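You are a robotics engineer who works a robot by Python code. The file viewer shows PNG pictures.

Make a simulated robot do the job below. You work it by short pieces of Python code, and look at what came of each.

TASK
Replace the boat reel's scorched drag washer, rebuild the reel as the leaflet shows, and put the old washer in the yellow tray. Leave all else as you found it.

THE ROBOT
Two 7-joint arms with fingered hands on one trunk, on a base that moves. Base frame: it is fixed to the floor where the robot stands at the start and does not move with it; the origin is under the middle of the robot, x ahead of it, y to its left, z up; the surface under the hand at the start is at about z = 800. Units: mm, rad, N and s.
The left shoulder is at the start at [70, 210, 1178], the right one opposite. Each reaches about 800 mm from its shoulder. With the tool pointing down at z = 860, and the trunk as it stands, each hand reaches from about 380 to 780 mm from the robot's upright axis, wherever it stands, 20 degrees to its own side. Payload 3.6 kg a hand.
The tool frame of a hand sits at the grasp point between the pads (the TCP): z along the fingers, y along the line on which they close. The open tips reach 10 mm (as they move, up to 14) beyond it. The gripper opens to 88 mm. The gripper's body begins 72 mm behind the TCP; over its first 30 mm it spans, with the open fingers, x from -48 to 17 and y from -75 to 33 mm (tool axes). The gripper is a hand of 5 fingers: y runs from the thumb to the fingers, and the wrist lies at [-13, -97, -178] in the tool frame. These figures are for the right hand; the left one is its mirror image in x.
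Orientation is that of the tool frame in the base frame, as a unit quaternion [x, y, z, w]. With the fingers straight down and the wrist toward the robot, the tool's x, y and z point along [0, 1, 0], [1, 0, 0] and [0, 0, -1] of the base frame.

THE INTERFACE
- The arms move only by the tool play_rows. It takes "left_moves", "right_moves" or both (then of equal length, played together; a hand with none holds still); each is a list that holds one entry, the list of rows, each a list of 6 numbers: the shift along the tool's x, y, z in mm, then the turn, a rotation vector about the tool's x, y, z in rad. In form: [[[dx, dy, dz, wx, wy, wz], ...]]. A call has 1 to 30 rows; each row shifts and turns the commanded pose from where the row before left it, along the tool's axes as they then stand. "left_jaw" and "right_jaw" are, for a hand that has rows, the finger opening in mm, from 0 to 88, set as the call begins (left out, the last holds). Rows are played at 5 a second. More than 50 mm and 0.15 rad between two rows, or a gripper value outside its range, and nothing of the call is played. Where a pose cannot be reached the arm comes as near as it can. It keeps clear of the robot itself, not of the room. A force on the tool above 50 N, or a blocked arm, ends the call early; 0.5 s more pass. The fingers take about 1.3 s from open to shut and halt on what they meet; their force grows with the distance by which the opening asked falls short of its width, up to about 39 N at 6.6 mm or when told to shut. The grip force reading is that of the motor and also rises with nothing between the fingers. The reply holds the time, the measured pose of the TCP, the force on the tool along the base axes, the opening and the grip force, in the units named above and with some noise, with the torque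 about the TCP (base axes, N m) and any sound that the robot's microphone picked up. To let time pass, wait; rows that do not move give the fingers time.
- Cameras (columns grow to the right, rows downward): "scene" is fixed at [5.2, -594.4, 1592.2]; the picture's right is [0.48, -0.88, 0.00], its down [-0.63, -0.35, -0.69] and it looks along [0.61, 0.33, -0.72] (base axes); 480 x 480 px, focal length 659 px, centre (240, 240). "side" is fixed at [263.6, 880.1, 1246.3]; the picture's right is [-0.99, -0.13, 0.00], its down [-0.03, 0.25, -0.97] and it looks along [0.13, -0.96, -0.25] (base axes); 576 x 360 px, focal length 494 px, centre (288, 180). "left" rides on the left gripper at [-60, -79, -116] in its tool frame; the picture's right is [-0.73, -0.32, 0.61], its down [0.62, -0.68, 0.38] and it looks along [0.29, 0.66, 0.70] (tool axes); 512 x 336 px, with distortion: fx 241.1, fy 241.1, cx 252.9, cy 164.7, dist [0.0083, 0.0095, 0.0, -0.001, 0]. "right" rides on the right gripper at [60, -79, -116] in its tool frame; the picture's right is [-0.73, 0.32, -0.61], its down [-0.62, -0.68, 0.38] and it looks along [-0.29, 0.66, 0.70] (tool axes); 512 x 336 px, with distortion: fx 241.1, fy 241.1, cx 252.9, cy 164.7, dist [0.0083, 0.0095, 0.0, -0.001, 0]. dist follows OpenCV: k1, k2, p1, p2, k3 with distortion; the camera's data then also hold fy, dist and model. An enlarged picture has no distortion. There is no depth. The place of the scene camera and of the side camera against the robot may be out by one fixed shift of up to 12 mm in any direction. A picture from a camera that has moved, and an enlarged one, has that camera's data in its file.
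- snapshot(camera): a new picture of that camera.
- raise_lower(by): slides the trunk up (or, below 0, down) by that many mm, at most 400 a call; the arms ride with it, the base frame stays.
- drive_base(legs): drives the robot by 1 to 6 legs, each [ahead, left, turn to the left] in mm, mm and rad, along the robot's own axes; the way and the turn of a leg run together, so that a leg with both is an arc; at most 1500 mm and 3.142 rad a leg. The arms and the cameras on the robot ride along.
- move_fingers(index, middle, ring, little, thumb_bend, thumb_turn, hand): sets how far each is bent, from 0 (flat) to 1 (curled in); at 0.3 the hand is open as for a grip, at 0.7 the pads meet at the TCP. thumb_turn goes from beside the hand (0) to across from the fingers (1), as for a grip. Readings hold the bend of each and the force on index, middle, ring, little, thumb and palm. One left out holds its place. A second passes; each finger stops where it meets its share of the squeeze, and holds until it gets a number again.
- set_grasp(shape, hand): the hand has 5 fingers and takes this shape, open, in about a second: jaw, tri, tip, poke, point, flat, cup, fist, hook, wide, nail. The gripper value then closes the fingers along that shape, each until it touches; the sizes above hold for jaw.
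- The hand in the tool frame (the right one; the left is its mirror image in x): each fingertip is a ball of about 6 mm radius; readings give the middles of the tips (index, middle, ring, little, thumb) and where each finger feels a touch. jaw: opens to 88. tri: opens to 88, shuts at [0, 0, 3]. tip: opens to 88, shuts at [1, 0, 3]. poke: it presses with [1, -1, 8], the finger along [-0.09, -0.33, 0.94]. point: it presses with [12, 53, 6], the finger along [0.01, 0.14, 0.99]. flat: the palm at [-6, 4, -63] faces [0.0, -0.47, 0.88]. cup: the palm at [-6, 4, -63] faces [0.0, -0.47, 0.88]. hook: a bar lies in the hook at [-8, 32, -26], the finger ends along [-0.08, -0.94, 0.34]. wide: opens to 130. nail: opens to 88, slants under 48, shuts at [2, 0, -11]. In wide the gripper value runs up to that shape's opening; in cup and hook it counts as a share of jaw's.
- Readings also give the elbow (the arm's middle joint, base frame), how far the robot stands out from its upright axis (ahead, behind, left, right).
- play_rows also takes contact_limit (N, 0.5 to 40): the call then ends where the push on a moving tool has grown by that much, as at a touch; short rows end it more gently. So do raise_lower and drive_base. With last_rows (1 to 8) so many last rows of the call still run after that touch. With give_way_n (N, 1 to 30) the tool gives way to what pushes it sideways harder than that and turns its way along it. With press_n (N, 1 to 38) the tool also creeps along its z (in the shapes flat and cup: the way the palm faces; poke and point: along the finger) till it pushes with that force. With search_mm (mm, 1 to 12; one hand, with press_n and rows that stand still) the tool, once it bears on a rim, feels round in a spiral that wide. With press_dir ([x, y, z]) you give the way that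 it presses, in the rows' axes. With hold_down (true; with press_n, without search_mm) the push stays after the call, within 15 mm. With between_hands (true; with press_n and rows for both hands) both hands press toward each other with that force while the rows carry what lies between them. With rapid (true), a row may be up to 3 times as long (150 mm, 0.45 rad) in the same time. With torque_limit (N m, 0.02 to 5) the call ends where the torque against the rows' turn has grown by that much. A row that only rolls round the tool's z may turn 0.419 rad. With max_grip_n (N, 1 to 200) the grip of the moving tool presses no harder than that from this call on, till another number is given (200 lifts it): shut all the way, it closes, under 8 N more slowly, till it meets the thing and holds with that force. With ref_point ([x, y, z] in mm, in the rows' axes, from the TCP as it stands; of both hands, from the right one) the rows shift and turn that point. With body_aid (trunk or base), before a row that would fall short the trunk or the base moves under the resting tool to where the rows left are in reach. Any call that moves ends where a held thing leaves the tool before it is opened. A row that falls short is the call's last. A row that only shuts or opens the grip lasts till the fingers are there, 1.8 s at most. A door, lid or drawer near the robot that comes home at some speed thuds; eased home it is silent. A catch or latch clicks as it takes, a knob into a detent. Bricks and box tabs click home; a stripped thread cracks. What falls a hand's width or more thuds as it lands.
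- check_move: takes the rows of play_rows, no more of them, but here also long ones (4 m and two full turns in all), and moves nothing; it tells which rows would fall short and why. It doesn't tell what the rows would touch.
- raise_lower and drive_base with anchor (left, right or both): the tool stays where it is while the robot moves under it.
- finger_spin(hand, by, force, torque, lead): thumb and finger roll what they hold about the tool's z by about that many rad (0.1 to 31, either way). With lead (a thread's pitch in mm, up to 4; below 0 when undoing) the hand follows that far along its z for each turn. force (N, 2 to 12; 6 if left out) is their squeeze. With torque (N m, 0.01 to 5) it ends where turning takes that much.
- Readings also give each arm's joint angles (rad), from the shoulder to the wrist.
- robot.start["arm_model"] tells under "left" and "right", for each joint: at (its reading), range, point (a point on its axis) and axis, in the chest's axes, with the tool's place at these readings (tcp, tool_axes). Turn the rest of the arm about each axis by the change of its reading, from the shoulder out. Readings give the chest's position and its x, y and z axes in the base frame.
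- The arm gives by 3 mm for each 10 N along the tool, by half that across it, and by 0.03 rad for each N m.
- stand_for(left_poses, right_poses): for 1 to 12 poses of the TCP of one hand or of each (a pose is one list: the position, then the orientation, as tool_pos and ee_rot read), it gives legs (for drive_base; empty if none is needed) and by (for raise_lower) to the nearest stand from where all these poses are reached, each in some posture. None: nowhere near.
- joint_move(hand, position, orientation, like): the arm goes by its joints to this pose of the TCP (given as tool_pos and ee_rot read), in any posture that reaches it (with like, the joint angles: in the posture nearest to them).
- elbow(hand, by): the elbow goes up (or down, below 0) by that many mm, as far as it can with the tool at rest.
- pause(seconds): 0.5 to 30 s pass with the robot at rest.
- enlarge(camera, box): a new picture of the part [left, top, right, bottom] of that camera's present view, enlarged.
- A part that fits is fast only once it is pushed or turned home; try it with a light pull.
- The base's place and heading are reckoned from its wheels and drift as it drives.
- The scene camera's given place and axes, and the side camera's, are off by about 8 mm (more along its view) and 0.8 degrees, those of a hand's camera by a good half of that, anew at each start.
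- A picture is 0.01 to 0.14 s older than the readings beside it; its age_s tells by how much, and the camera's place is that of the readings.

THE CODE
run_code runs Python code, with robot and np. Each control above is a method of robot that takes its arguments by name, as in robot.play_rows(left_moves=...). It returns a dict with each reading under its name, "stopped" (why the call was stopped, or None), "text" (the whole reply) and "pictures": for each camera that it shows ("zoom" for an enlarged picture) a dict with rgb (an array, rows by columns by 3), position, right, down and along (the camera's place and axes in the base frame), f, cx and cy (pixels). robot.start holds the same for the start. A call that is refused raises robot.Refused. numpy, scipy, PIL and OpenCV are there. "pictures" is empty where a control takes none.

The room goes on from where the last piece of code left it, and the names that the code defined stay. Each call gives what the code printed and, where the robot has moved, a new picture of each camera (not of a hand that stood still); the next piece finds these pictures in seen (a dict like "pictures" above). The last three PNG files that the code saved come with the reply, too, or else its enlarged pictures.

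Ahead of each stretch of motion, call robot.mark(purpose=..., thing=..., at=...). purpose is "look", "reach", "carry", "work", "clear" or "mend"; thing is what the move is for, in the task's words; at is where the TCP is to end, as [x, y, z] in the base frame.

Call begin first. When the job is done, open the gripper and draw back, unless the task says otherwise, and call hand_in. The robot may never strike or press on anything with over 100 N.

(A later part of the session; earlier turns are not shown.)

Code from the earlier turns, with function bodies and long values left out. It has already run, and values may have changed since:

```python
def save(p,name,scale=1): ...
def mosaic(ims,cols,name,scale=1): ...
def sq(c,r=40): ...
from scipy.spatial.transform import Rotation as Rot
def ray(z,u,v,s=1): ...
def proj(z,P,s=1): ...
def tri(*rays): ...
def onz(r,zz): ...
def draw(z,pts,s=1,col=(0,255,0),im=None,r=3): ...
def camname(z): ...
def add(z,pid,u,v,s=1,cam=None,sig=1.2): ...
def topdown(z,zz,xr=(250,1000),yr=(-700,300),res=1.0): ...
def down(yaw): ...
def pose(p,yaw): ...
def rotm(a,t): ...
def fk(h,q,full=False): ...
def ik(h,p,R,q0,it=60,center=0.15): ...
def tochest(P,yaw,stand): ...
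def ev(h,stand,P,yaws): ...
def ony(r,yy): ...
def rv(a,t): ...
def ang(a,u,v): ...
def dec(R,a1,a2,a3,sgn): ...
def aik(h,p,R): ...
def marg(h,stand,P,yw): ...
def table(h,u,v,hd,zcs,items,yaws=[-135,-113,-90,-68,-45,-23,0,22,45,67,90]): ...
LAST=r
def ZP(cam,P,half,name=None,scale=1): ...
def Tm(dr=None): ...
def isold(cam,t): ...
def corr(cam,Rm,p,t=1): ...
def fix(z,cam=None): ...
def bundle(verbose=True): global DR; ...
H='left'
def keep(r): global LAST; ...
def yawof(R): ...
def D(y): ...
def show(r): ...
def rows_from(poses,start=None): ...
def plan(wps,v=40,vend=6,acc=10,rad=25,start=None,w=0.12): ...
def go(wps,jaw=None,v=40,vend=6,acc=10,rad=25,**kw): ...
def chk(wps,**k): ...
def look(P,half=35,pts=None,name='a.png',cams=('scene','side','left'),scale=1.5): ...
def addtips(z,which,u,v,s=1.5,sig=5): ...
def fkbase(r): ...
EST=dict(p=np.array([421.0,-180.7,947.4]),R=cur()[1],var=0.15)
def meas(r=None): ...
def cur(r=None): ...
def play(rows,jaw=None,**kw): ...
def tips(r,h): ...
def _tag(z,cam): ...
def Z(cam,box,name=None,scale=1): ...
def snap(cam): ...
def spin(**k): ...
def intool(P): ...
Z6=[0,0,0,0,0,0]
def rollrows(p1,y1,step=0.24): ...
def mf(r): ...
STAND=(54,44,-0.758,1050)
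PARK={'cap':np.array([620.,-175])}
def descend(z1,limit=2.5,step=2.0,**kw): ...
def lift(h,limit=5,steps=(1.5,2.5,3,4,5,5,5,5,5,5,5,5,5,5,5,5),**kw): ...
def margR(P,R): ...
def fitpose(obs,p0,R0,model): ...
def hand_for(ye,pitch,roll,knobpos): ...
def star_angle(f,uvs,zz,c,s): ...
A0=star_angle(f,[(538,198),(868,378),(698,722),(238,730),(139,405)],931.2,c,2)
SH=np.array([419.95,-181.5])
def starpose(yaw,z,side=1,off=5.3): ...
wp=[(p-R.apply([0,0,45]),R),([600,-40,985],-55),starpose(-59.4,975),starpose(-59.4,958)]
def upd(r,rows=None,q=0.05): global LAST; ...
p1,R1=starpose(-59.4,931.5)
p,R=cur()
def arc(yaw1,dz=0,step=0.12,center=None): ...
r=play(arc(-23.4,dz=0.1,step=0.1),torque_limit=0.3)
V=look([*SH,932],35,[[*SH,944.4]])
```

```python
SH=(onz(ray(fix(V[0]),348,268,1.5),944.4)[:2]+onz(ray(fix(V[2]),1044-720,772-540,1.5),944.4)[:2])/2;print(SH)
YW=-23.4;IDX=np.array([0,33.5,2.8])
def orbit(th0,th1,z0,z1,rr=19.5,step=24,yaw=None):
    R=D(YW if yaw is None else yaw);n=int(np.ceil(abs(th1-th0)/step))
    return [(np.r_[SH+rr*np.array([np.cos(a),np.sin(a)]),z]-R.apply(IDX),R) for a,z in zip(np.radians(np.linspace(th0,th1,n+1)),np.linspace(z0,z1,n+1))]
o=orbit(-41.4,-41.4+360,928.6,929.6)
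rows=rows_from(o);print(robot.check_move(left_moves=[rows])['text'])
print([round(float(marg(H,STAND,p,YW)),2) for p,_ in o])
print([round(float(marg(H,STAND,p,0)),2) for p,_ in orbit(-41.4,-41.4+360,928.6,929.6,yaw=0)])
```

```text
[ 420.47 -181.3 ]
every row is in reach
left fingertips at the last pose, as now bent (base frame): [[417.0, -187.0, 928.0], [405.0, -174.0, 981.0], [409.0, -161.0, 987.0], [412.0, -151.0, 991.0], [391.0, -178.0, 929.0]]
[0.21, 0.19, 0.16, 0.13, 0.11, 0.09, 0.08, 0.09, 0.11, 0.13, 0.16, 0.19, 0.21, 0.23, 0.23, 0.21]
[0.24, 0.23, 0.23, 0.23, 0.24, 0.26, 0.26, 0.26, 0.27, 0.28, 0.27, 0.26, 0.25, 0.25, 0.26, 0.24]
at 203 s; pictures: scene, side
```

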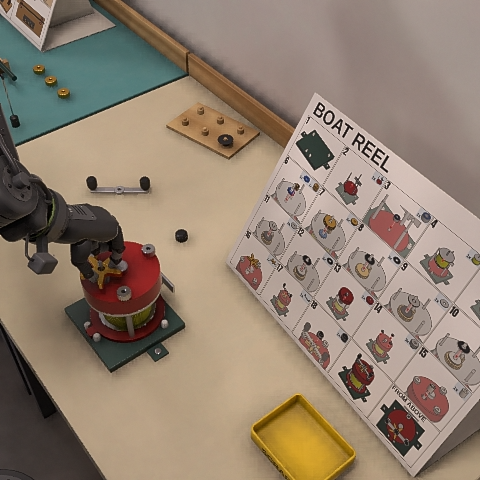

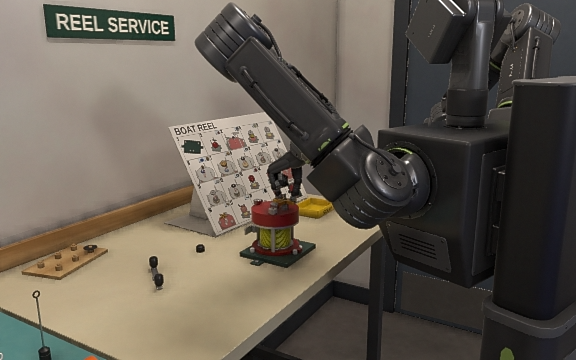

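```python
YW=-12
robot.mark(purpose='work',thing='star wheel',at=orbit(-41.4,0,929.6,929.6)[0][0].tolist())
o=orbit(-41.4,-41.4+360,928.6,929.6)
p,R=cur()
pre=[(p+(o[0][0]-p)*t+[0,0,0.8*np.sin(np.pi*t)],D(-23.4+(YW+23.4)*t)) for t in (0.05,0.2,0.45,0.7,0.9,1.0)]
r=play(rows_from(pre+o[1:]),jaw=55,contact_limit=4.5)
V=look([*SH,932],35,[[*SH,944.4]])
```

```text
t 209.7 stop: None | p [ 401.5 -190.   932.9] yaw -11.9 tilt [-0.22  0.27] F [-0.9, -2.2, -0.1] M [0.0, -0.05, -0.07] open 58.3 grip 0.0 ff [1.7, 0.1, 0.1, 0.0, 0.1, 0.0]
   tips [[0.6, 34.5, 3.0], [6.8, -2.6, -38.6], [20.7, -5.6, -47.5], [29.0, -7.0, -51.7], [0.3, -33.9, 3.2]] q [2.522, 0.222, -2.224, 2.22, 1.66, -1.215, 2.285] chest z 1048.5
   * left_touch: [[4.8, 35.9, 2.9], -, -, -, -]
   * left joints allow a turn about the tool's z of: [3.316, -1.222]
   est [ 401.74 -189.2   932.75]
at 210 s; pictures: scene, left, side, a.png
```

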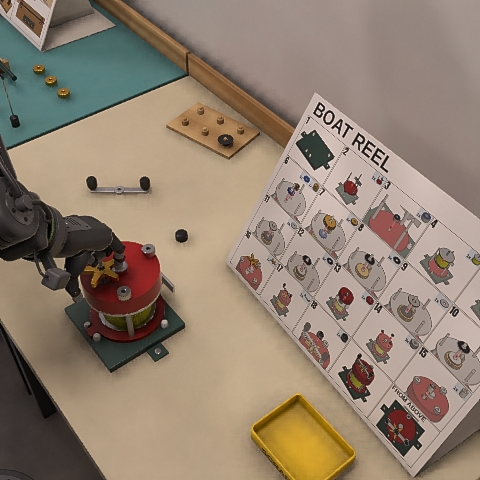

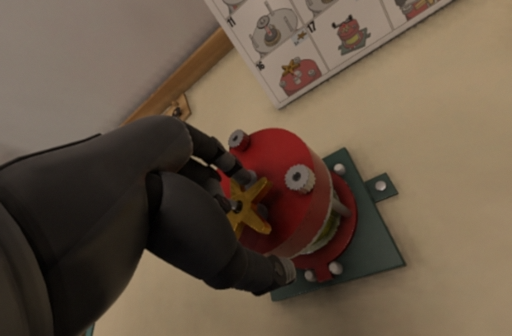

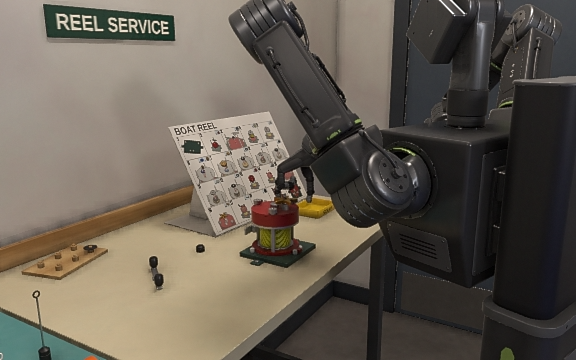

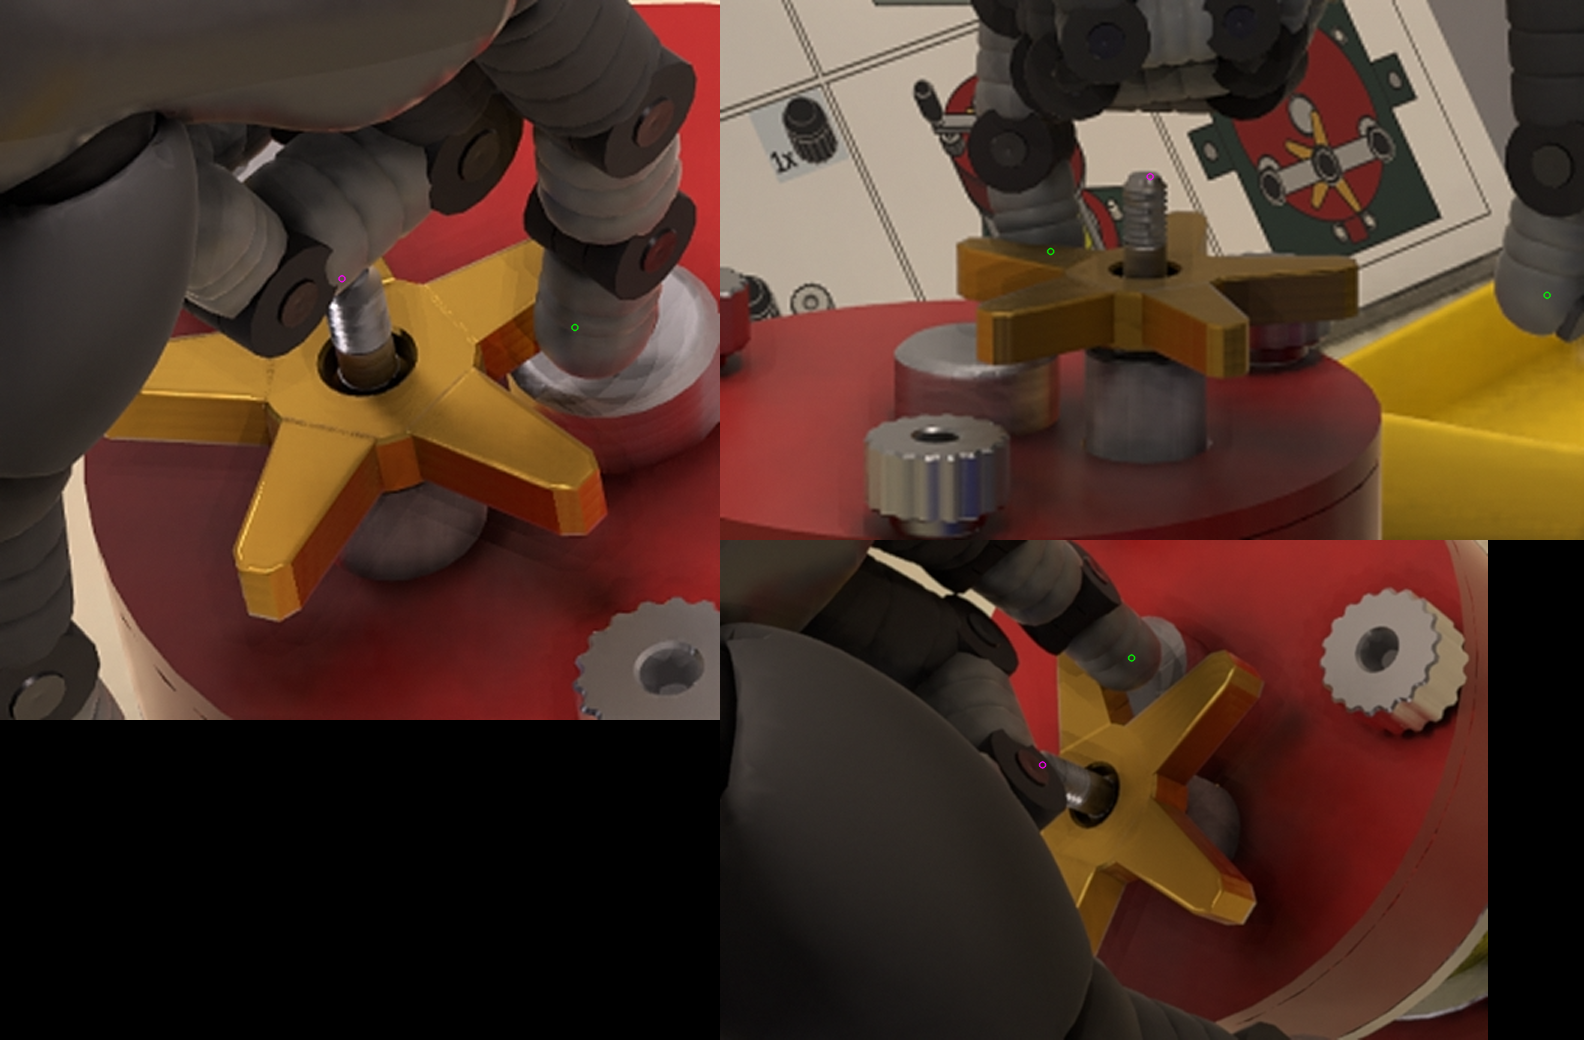

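```python
TH=-41.4
o=orbit(TH,TH+720,929.6,931.7)
r=play(rows_from(o[1:]),contact_limit=5)
V=look([*SH,934],25,[[*SH,944.4]])
```

```text
t 220.2 stop: None | p [ 403.2 -185.8  932.4] yaw -11.9 tilt [ 0.14 -0.18] F [-0.3, -1.1, 0.2] M [0.02, 0.0, -0.06] open 59.6 grip 0.0 ff [1.6, 0.1, 0.0, 0.1, 0.0, 0.1]
   tips [[0.1, 34.3, 3.7], [6.8, -2.6, -38.6], [20.7, -5.6, -47.5], [29.0, -7.0, -51.7], [0.3, -33.9, 3.2]] q [2.531, 0.23, -2.229, 2.234, 1.649, -1.211, 2.292] chest z 1048.7
   * left_touch: [[4.7, 35.2, 3.7], -, -, -, -]
   * left joints allow a turn about the tool's z of: [3.316, -1.222]
   est [ 403.02 -186.1   932.83]
at 220 s; pictures: scene, side, a.png
```

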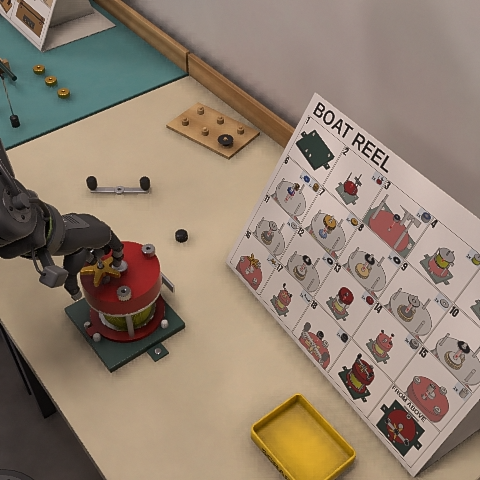

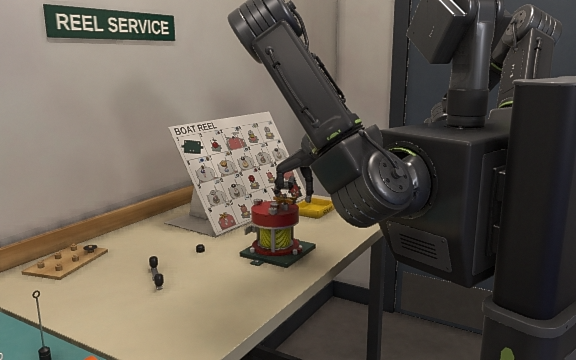

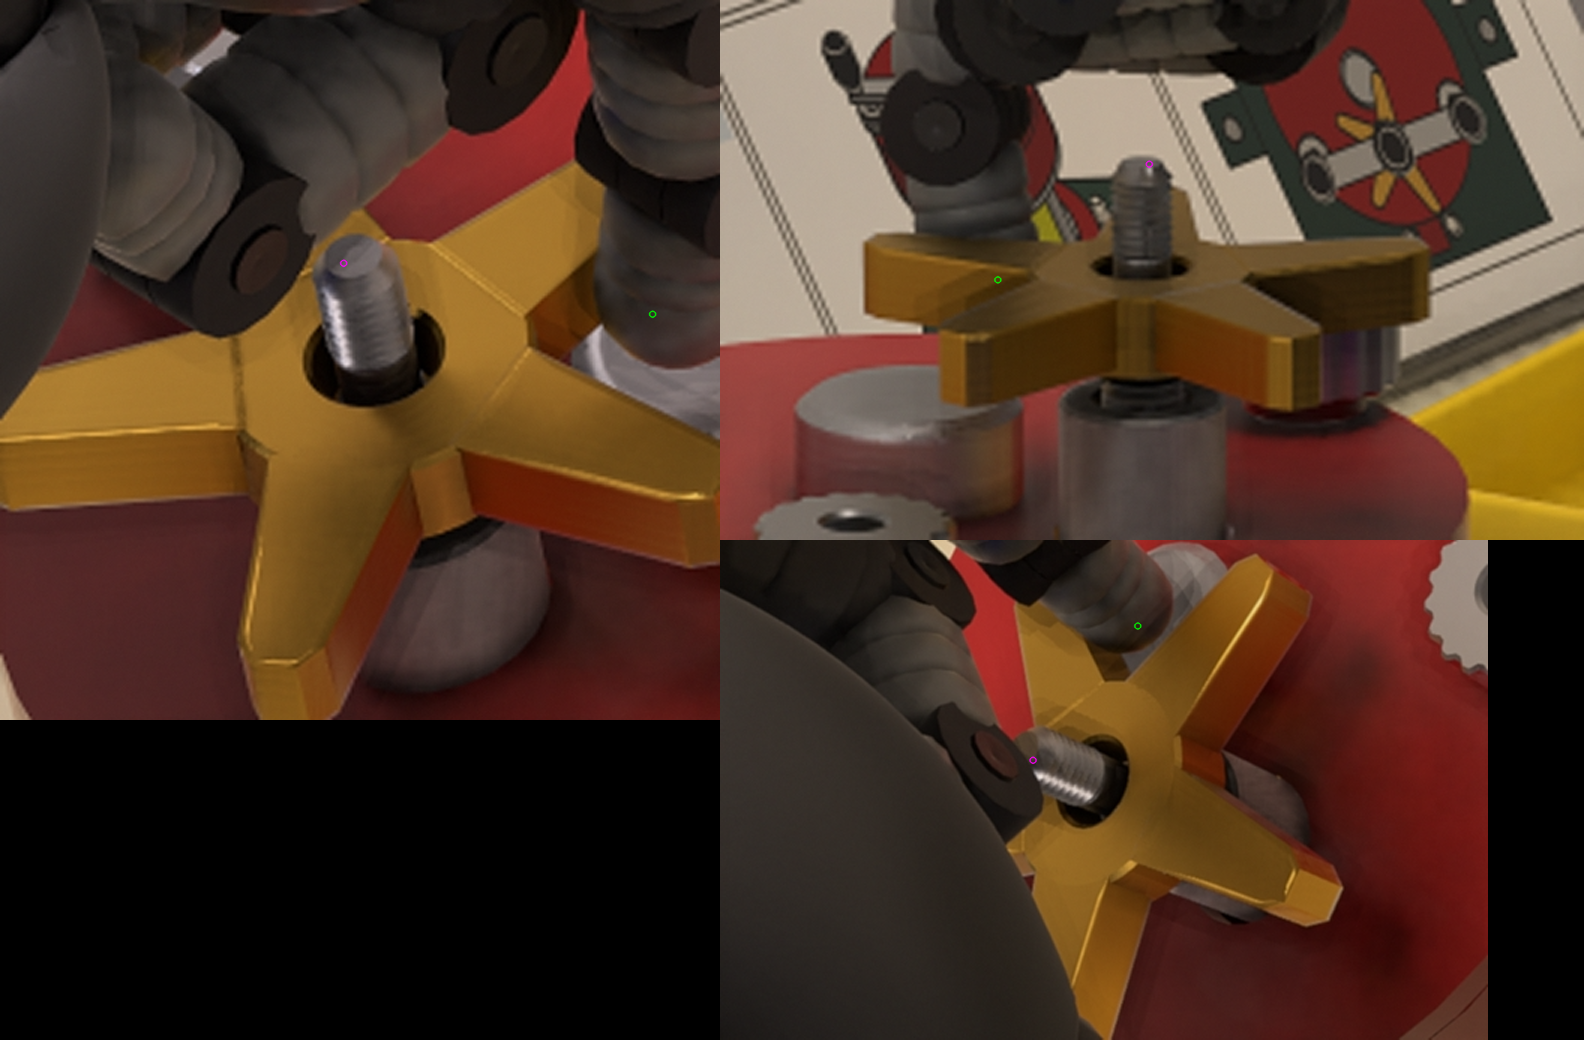

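```python
o=orbit(TH,TH+504,931.3,932.8)
r=play(rows_from(o[1:]),contact_limit=4)
TH=TH+504
V=look([*SH,934],25,[[*SH,944.4]])
```

```text
(off the plan by [2.15 0.9  3.  ] )
t 227.4 stop: None | p [ 385.6 -154.4  938.6] yaw -11.9 tilt [ 0.07 -0.09] F [0.2, -0.9, -0.1] M [0.02, -0.03, -0.01] open 58.8 grip 0.1 ff [0.2, 0.0, 0.0, 0.0, 0.1, 0.0]
   tips [[0.6, 33.5, 3.8], [6.8, -2.6, -38.6], [20.7, -5.6, -47.5], [29.0, -7.0, -51.7], [0.3, -33.9, 3.2]] q [2.592, 0.262, -2.194, 2.36, 1.681, -1.223, 2.36] chest z 1048.9
   * left joints allow a turn about the tool's z of: [3.491, -1.396]
   est [ 385.6 -154.4  938.6]
at 227 s; pictures: scene, left, side, a.png
```

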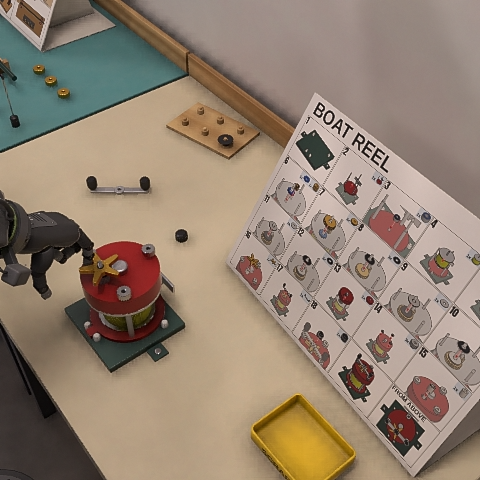

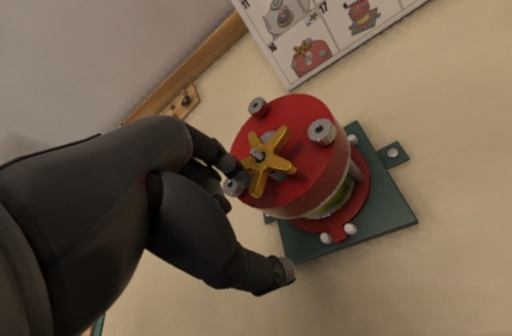

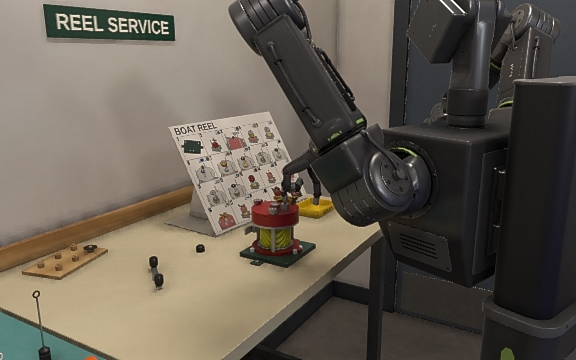

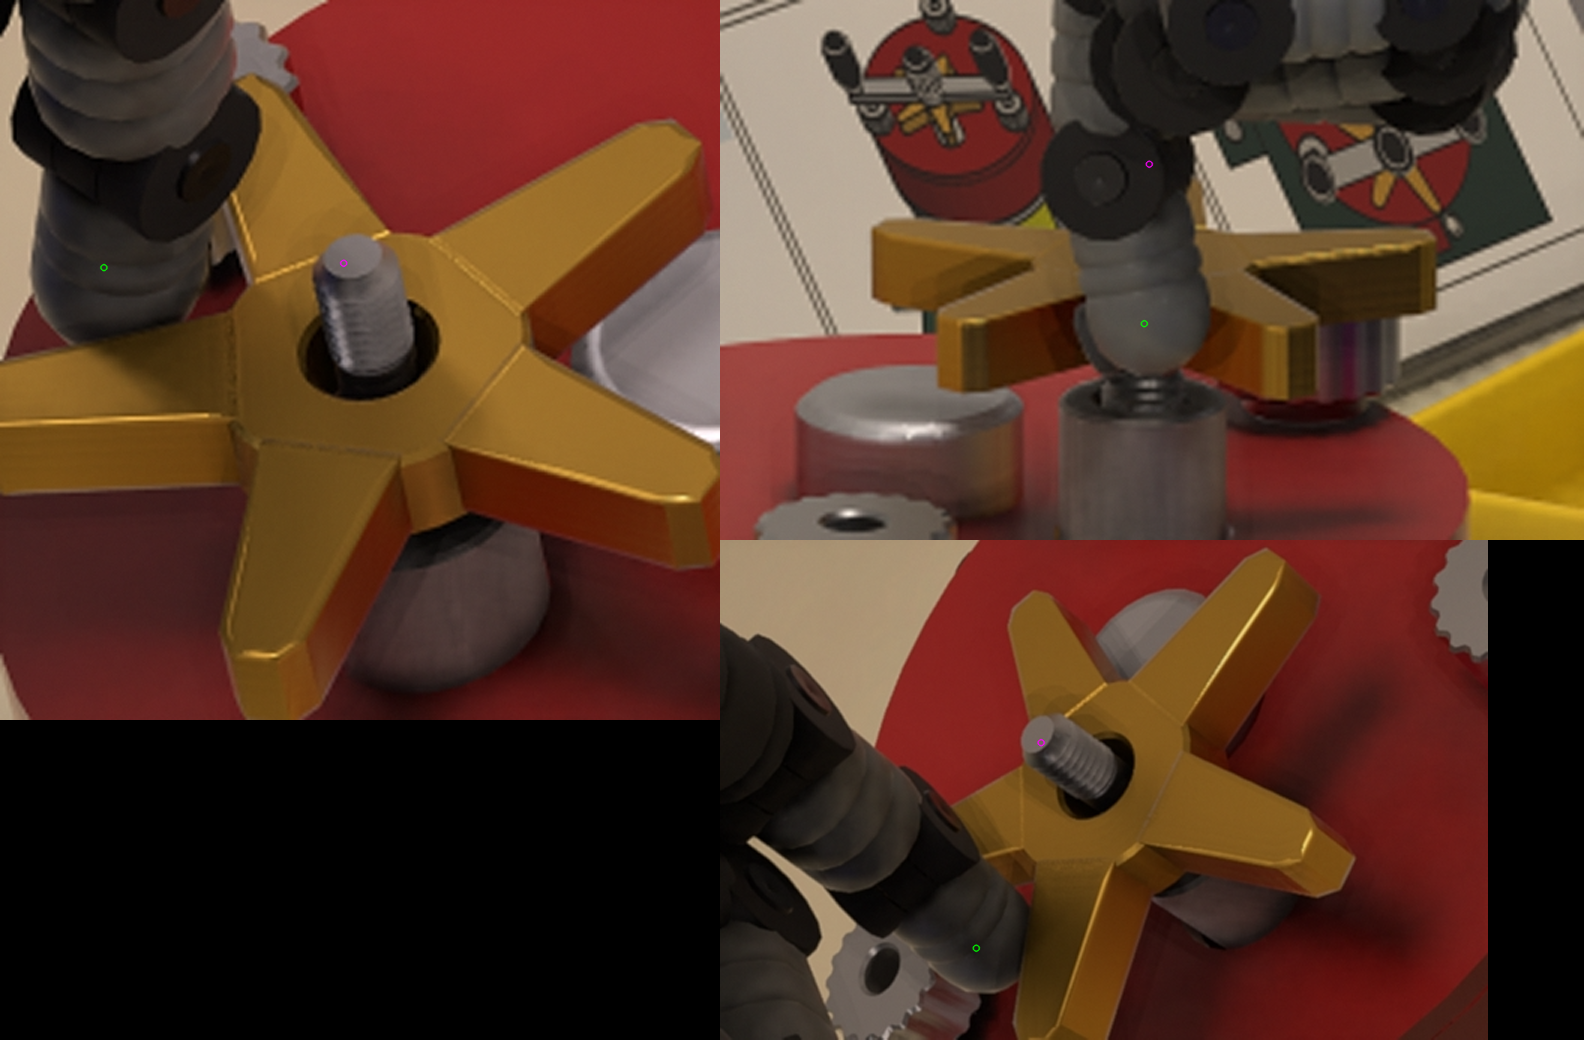

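```python
f=fix(V[0]);cS=onz(ray(f,370,350,1.5),935.3)[:2];print(cS,'stud',onz(ray(f,352,257,1.5),944.4))
A1=star_angle(f,[(672,133),(704,478),(260,652),(234,83)],935.3,cS,1.5);print(A1)
SH=np.array([420.9,-181.3])
gaps=A1+36+72*np.arange(5)
opts=[(((m+s*90+180)%360-180),s) for m in gaps for s in (1,-1)];print(sorted(opts))
ys,sd=min(opts,key=lambda o:abs(o[0]+22)+(0 if o[1]==1 else 30));print(ys,sd)
def starpose(yaw,z,side=1,off=5.3,c=None): return (np.r_[SH if c is None else c,z]-D(yaw).apply([side*off,0,0]),D(yaw))
p1,R1=starpose(ys,935.3,sd,c=(cS+SH)/2)
robot.mark(purpose='reach',thing='star wheel',at=p1.tolist())
p,R=cur()
r=go([(p+[0,0,19],R),(np.r_[p1[:2],957],R1),(np.r_[p1[:2],948],R1)],v=20,acc=8,rad=10,vend=3,jaw=38)
r=go([(p1,R1)],v=6,acc=4,vend=3,contact_limit=4,jaw=32)
r=play([Z6,Z6,Z6],jaw=0,max_grip_n=8)
V=look([*SH,934],35,[[*SH,944.4]])
```

```text
[ 420.7  -181.71] stud [ 421.17 -181.49  944.4 ]
[ -14.25  -87.2  -159.69   55.72] [27.14 26.87 27.1  27.88]
-15.355501719530348
[(np.float64(-177.35550171953037), 1), (np.float64(-141.35550171953037), -1), (np.float64(-105.35550171953037), 1), (np.float64(-69.35550171953035), -1), (np.float64(-33.355501719530366), 1), (np.float64(2.6444982804696338), -1), (np.float64(38.644498280469634), 1), (np.float64(74.64449828046966), -1), (np.float64(110.64449828046963), 1), (np.float64(146.64449828046963), -1)]
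-33.355501719530366 1
t 229.3 stop: None | p [ 417.9 -188.9  948.5] yaw -33.3 tilt [0.3  0.16] F [0.2, 0.5, -0.1] M [0.0, 0.0, 0.0] open 37.3 grip 0.0 ff [0.0, 0.0, 0.0, 0.1, 0.1, 0.0]
   tips [[-0.1, 24.7, 4.2], [6.8, -2.6, -38.6], [20.8, -5.7, -46.5], [31.7, -7.0, -50.5], [-0.8, -26.3, 3.2]] q [2.496, 0.443, -2.201, 2.299, 1.454, -1.134, 1.939] chest z 1049.0
   * left joints allow a turn about the tool's z of: [2.793, -1.571]
   est [ 417.9  -187.98  948.34]
t 230.3 stop: None | p [ 417.1 -185.5  937.2] yaw -33.1 tilt [-0.2  -0.11] F [-0.1, -0.4, -0.2] M [0.01, -0.02, 0.02] open 30.7 grip 0.0 ff [0.1, 0.0, 0.0, 0.1, 0.0, 0.0]
   tips [[-0.2, 21.4, 3.3], [6.8, -2.6, -38.6], [20.8, -5.7, -46.5], [31.1, -6.7, -51.6], [0.0, -22.8, 3.7]] q [2.473, 0.447, -2.215, 2.316, 1.414, -1.126, 1.974] chest z 1049.0
   * left joints allow a turn about the tool's z of: [2.793, -1.571]
   est [ 417.49 -185.72  936.25]
t 231.9 stop: None | p [ 417.1 -185.3  937.2] yaw -33.1 tilt [-0.15 -0.21] F [0.6, 0.3, -0.5] M [0.04, 0.02, -0.02] open 19.8 grip 7.6 ff [6.2, 0.0, 0.1, 0.1, 6.5, 0.0]
   tips [[0.2, 14.0, 2.8], [6.2, -2.6, -45.4], [21.4, -5.7, -50.8], [30.2, -7.3, -57.3], [-0.3, -15.5, 2.2]] q [2.473, 0.447, -2.215, 2.316, 1.414, -1.126, 1.976] chest z 1049.0
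   * left_mean force: [-0.09, 0.26, 0.05]
   * left_touch: [[-0.8, 11.2, 2.9], -, -, -, [-1.6, -11.9, 2.2]]
   * right_mean force: [-0.04, 0.07, 0.1]
   * left joints allow a turn about the tool's z of: [2.793, -1.571]
   est [ 417.34 -185.55  936.63]
at 232 s; pictures: scene, left, side, a.png
```

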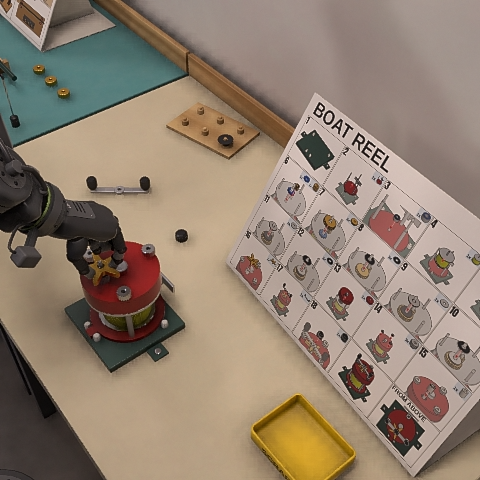

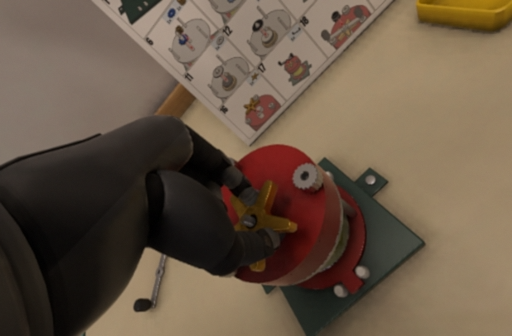

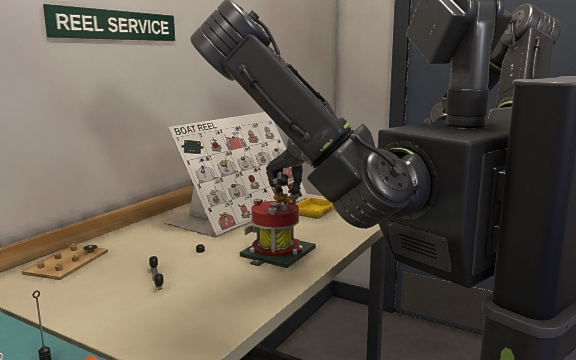

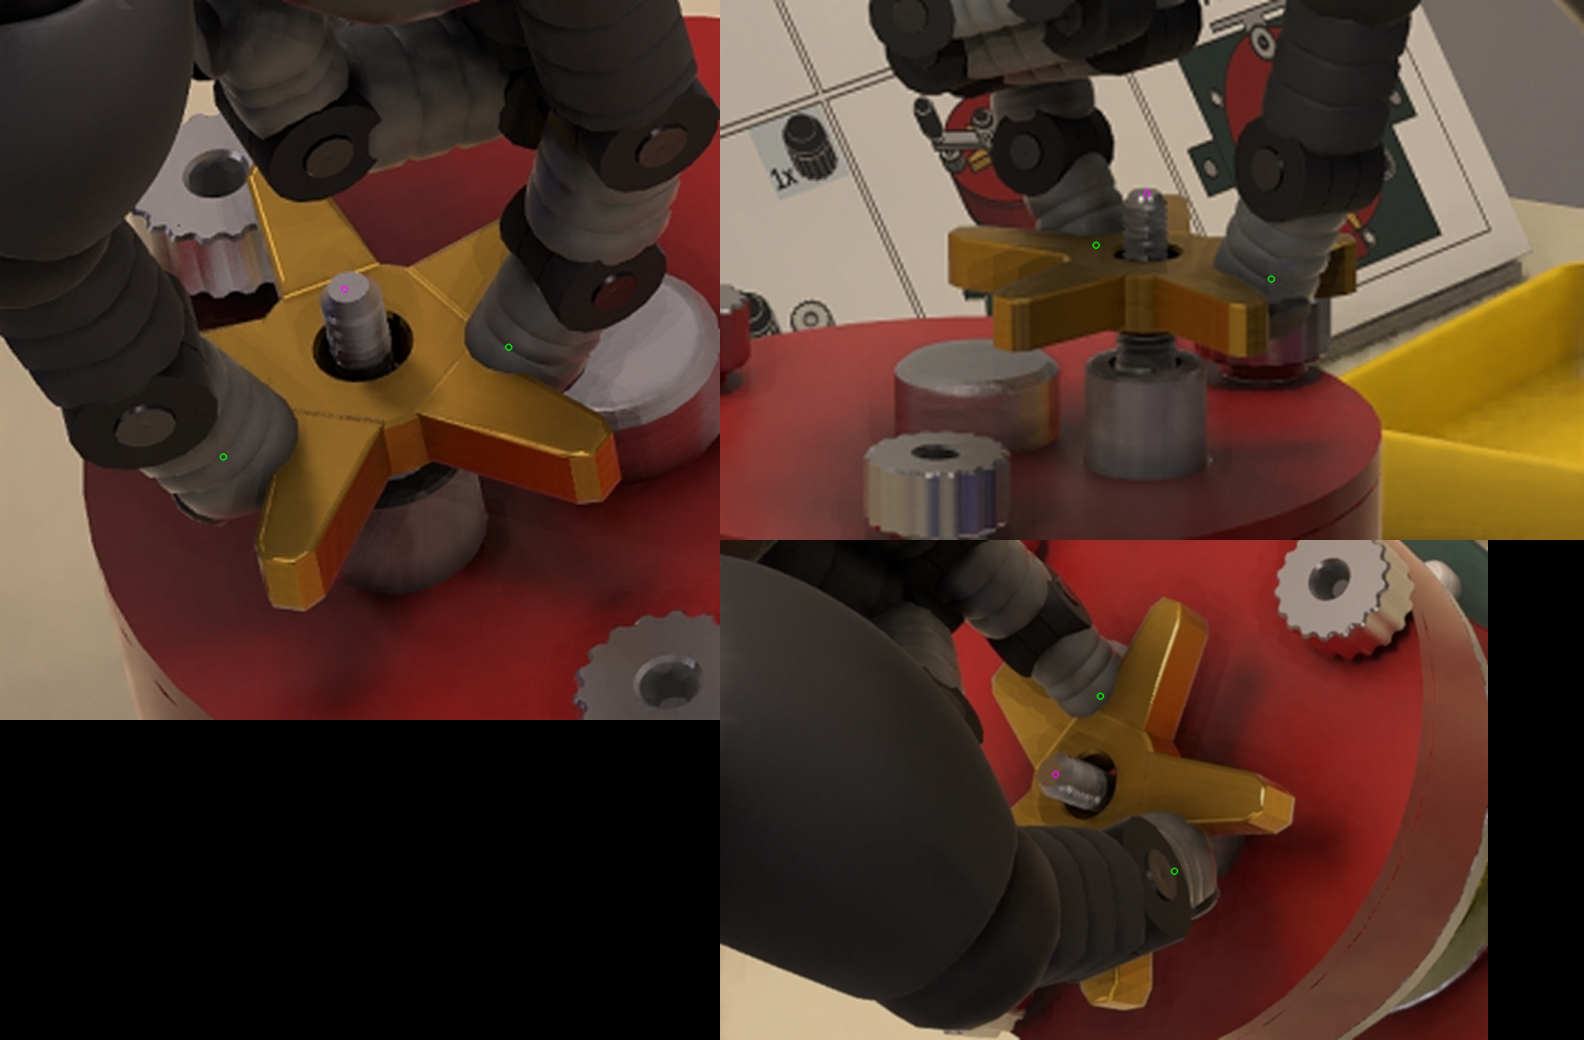

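```python
PARK['star']=np.array([625.,-105])
robot.mark(purpose='carry',thing='star wheel',at=[*PARK['star'],810])
r=lift(26,limit=4)
V=look([*SH,945],40,[[*SH,944.4]])
```

```text
t 233.8 stop: None | p [ 416.  -185.5  960.3] yaw -33.1 tilt [-0.15 -0.21] F [0.4, 0.4, -0.2] M [0.0, -0.02, 0.0] open 19.2 grip 3.5 ff [3.5, 0.0, 0.1, 0.0, 3.7, 0.0]
   tips [[0.5, 14.7, 2.8], [7.1, -2.7, -46.1], [21.7, -3.8, -53.5], [30.9, -6.1, -58.7], [-0.8, -14.8, 1.7]] q [2.517, 0.475, -2.176, 2.297, 1.496, -1.15, 1.901] chest z 1049.0
   * left_touch: [[-1.1, 11.7, 3.0], -, -, -, [-2.1, -11.3, 2.2]]
   * left joints allow a turn about the tool's z of: [2.618, -1.396]
   est [ 416.72 -185.53  961.55]
at 234 s; pictures: scene, left, side, a.png
```

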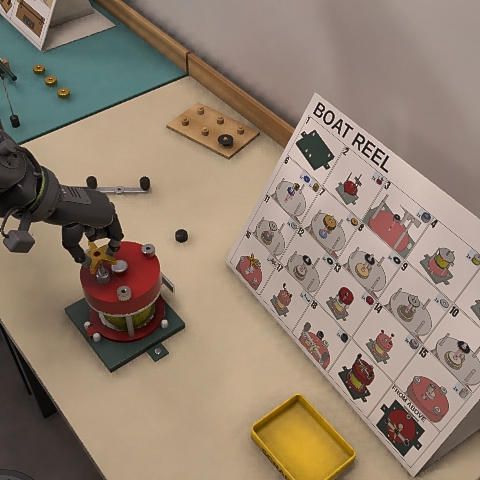

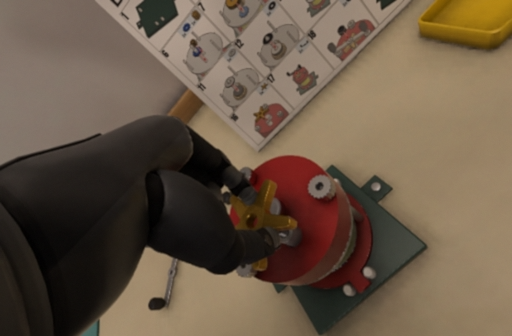

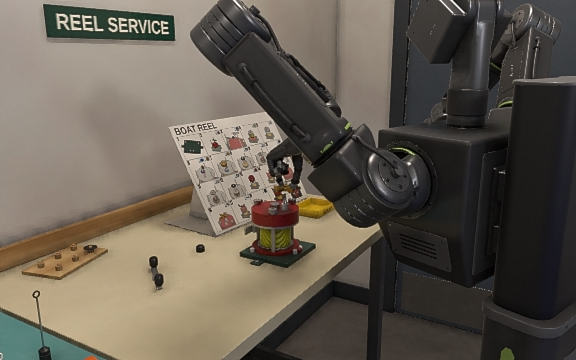

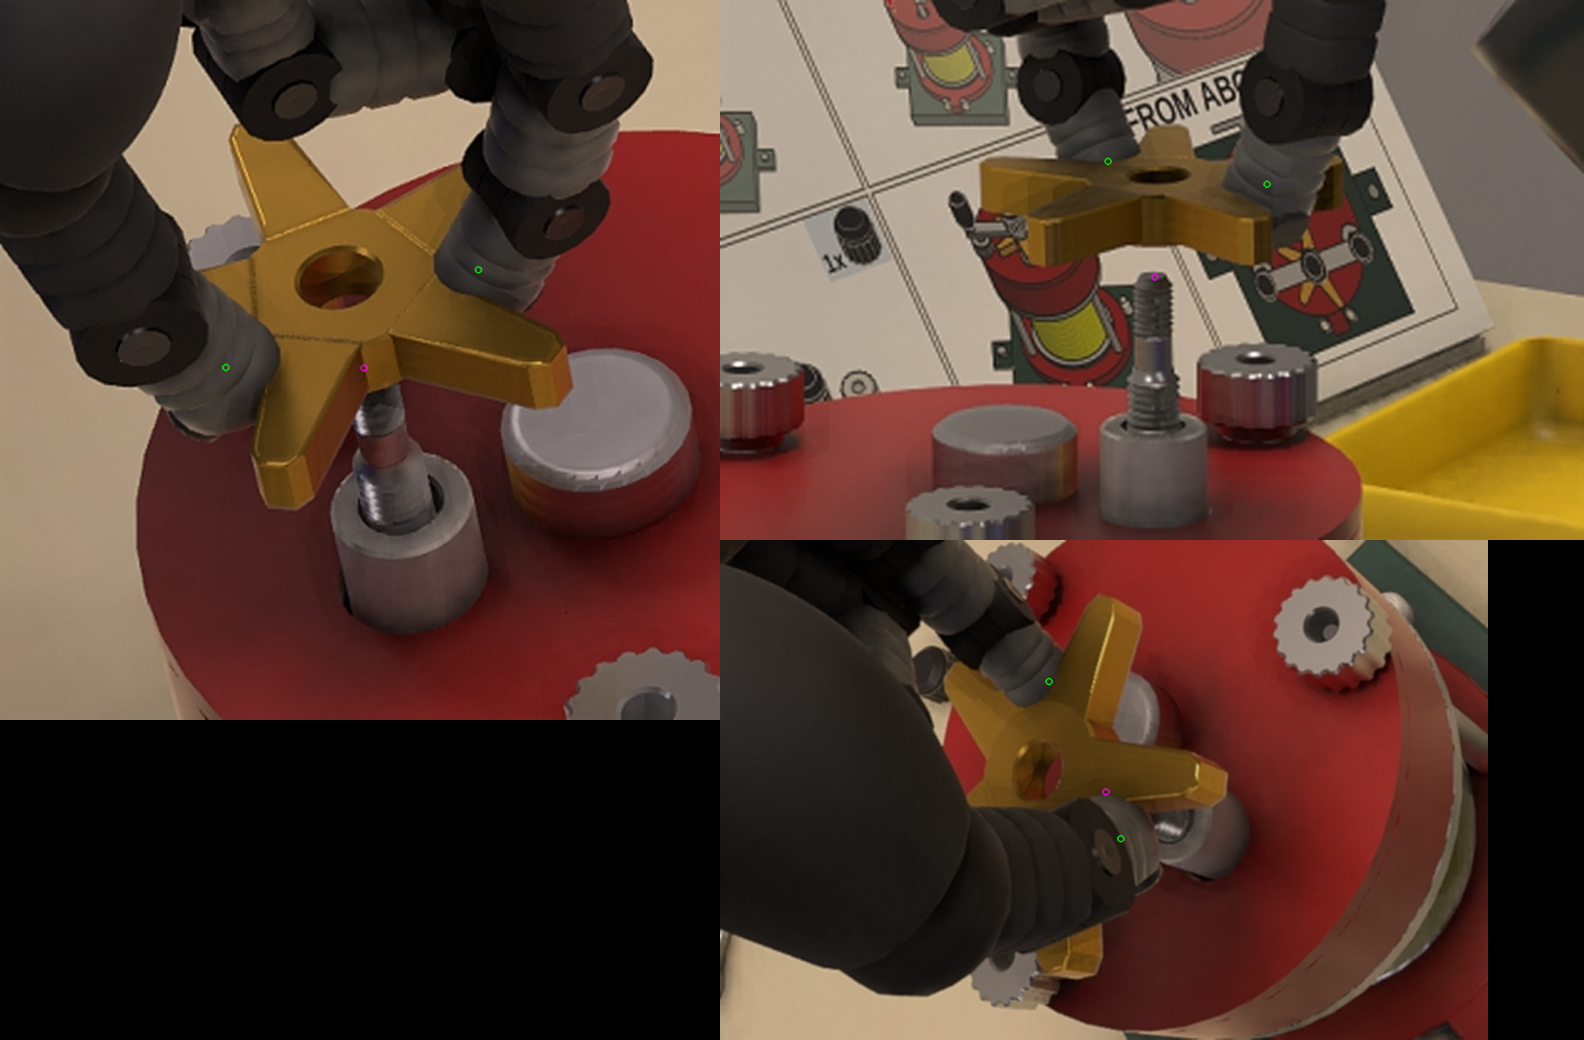

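```python
P=PARK['star']=np.array([612.,-108])
def setdown(P,yaw,zc=810,via=([505,-150,962]),jaw_open=30,v=30,hi=905,limit=2.5,**kw):
    r=go([(via,yaw),([*P,hi],yaw),([*P,zc+6],yaw)],rad=60,vend=4,v=v,acc=8,**kw)
    if r['stopped']: return r
    r=descend(zc-4,limit=limit,step=1.5)
    return r
r=setdown(P,-33.3,via=[520,-145,962],max_grip_n=10)
V=look([*P,808],40)
```

```text
t 237.2 stop: None | p [ 611.2 -107.7  815.1] yaw -33.4 tilt [0.2  0.11] F [-0.4, -1.0, -0.5] M [0.04, 0.01, 0.01] open 17.6 grip 4.4 ff [4.8, 0.1, 0.0, 0.1, 5.3, 0.0]
   tips [[-0.7, 13.7, 3.1], [6.5, -1.5, -48.3], [21.2, -3.8, -54.2], [30.8, -4.3, -58.6], [-0.9, -14.6, 3.6]] q [1.887, 1.11, -2.133, 2.094, 0.88, -1.059, 1.401] chest z 1048.3
   * left_touch: [[-1.4, 10.5, 3.3], -, -, -, [-1.1, -12.0, 2.6]]
   * left joints allow a turn about the tool's z of: [2.269, -1.396]
   est [ 611.35 -107.76  815.27]
t 238.9 stop: stopped in row 6 (left hand): the force on the tool changed by as much as was asked; the commanded pose now lies on the row's line, as far along as the tool got | p [ 612.5 -107.3  811. ] yaw -33.3 tilt [0.05 0.16] F [0.2, -0.7, -0.7] M [0.01, 0.0, -0.03] open 17.2 grip 5.8 ff [6.3, 0.1, 0.0, 0.0, 6.4, 0.0]
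   tips [[-0.1, 14.6, 2.8], [6.7, -1.4, -48.9], [21.2, -3.8, -54.2], [31.0, -3.6, -58.6], [-1.7, -15.0, 2.4]] q [1.873, 1.108, -2.133, 2.089, 0.867, -1.054, 1.408] chest z 1048.3
   * left_touch: [[-1.1, 11.3, 3.5], -, -, -, [-1.1, -11.3, 2.2]]
   * left joints allow a turn about the tool's z of: [2.269, -1.571]
   * stopped in row 6 (left hand): the force on the tool changed by as much as was asked; the commanded pose now lies on the row's line, as far along as the tool got
   est [ 612.5 -107.3  811. ]
at 239 s; pictures: scene, left, side, a.png
```

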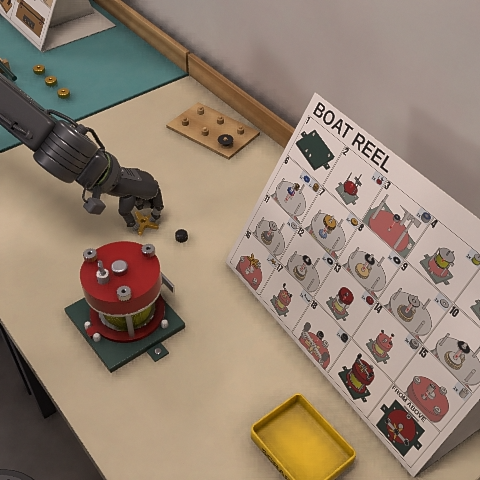

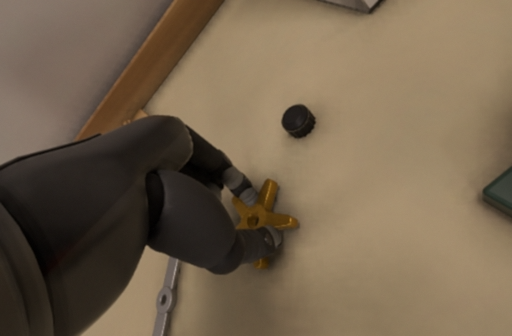

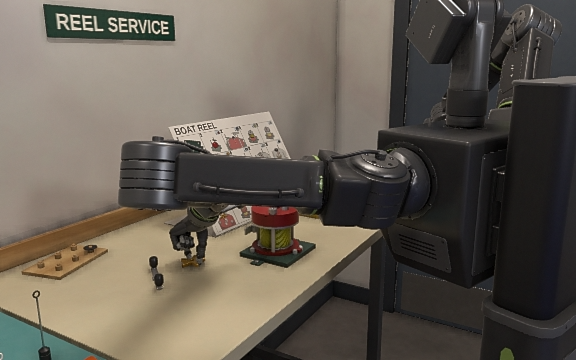

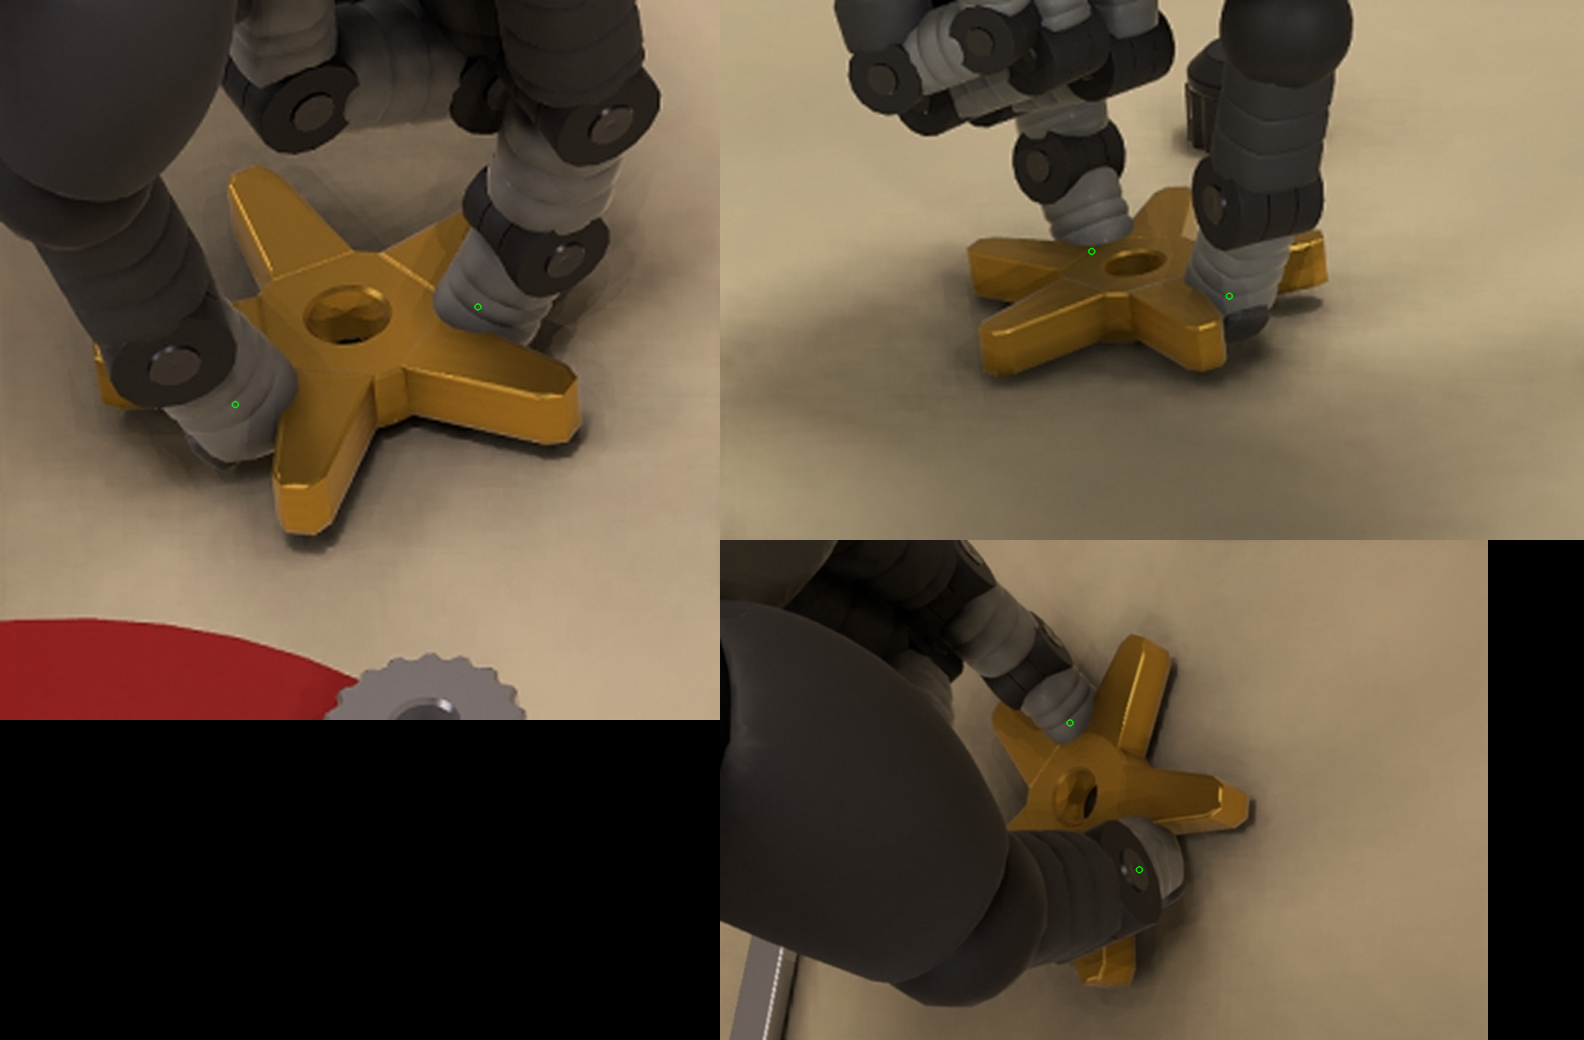

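```python
robot.mark(purpose='clear',thing='star wheel',at=[*PARK['star'],860])
r=play([Z6],jaw=27)
VS=look([*PARK['star'],806],40,cams=('scene','left'),name='b.png')
SH=np.array([420.9,-181.3])
robot.mark(purpose='reach',thing='spacer sleeve',at=[*SH,921])
p,R=cur()
r=go([(p+[0,0,50],R),([560,-135,965],-60),([*SH,968],-95),([*SH,945],-95)],rad=45,vend=4)
V=look([*SH,928],35,[[*SH,944.4],[*SH,923.7]])
```

```text
t 240.2 stop: None | p [ 612.5 -107.   810.7] yaw -33.3 tilt [0.05 0.16] F [-1.0, 0.3, 1.5] M [0.01, -0.02, 0.0] open 29.6 grip 0.0 ff [0.9, 0.1, 0.0, 0.1, 0.0, 0.0]
   tips [[-0.4, 19.1, 2.9], [6.7, -1.4, -48.9], [21.2, -3.2, -54.8], [31.0, -3.6, -58.6], [-0.8, -20.1, 2.2]] q [1.873, 1.11, -2.133, 2.089, 0.866, -1.052, 1.408] chest z 1048.3
   * left_mean force: [-0.16, 0.24, 0.84]
   * left_touch: [[-3.0, 20.4, 10.4], -, -, -, -]
   * right_mean force: [-0.23, 0.3, -0.22]
   * left joints allow a turn about the tool's z of: [2.269, -1.571]
   est [ 612.5  -107.14  810.84]
t 243.7 stop: None | p [ 421.7 -181.7  945.6] yaw -95.4 tilt [-0.11  0.01] F [0.2, 0.6, -0.2] M [-0.02, 0.0, -0.01] open 26.4 grip 0.1 ff [0.1, 0.0, 0.0, 0.1, 0.1, 0.0]
   tips [[-0.4, 19.1, 2.9], [6.7, -4.1, -40.4], [20.4, -6.1, -46.5], [31.9, -6.6, -52.0], [-0.2, -20.5, 3.8]] q [2.068, 0.93, -1.857, 2.243, 1.604, -0.885, 0.459] chest z 1048.1
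   * left joints allow a turn about the tool's z of: [1.745, -2.618]
   est [ 421.55 -181.62  945.49]
at 244 s; pictures: scene, left, side, b.png, a.png
```

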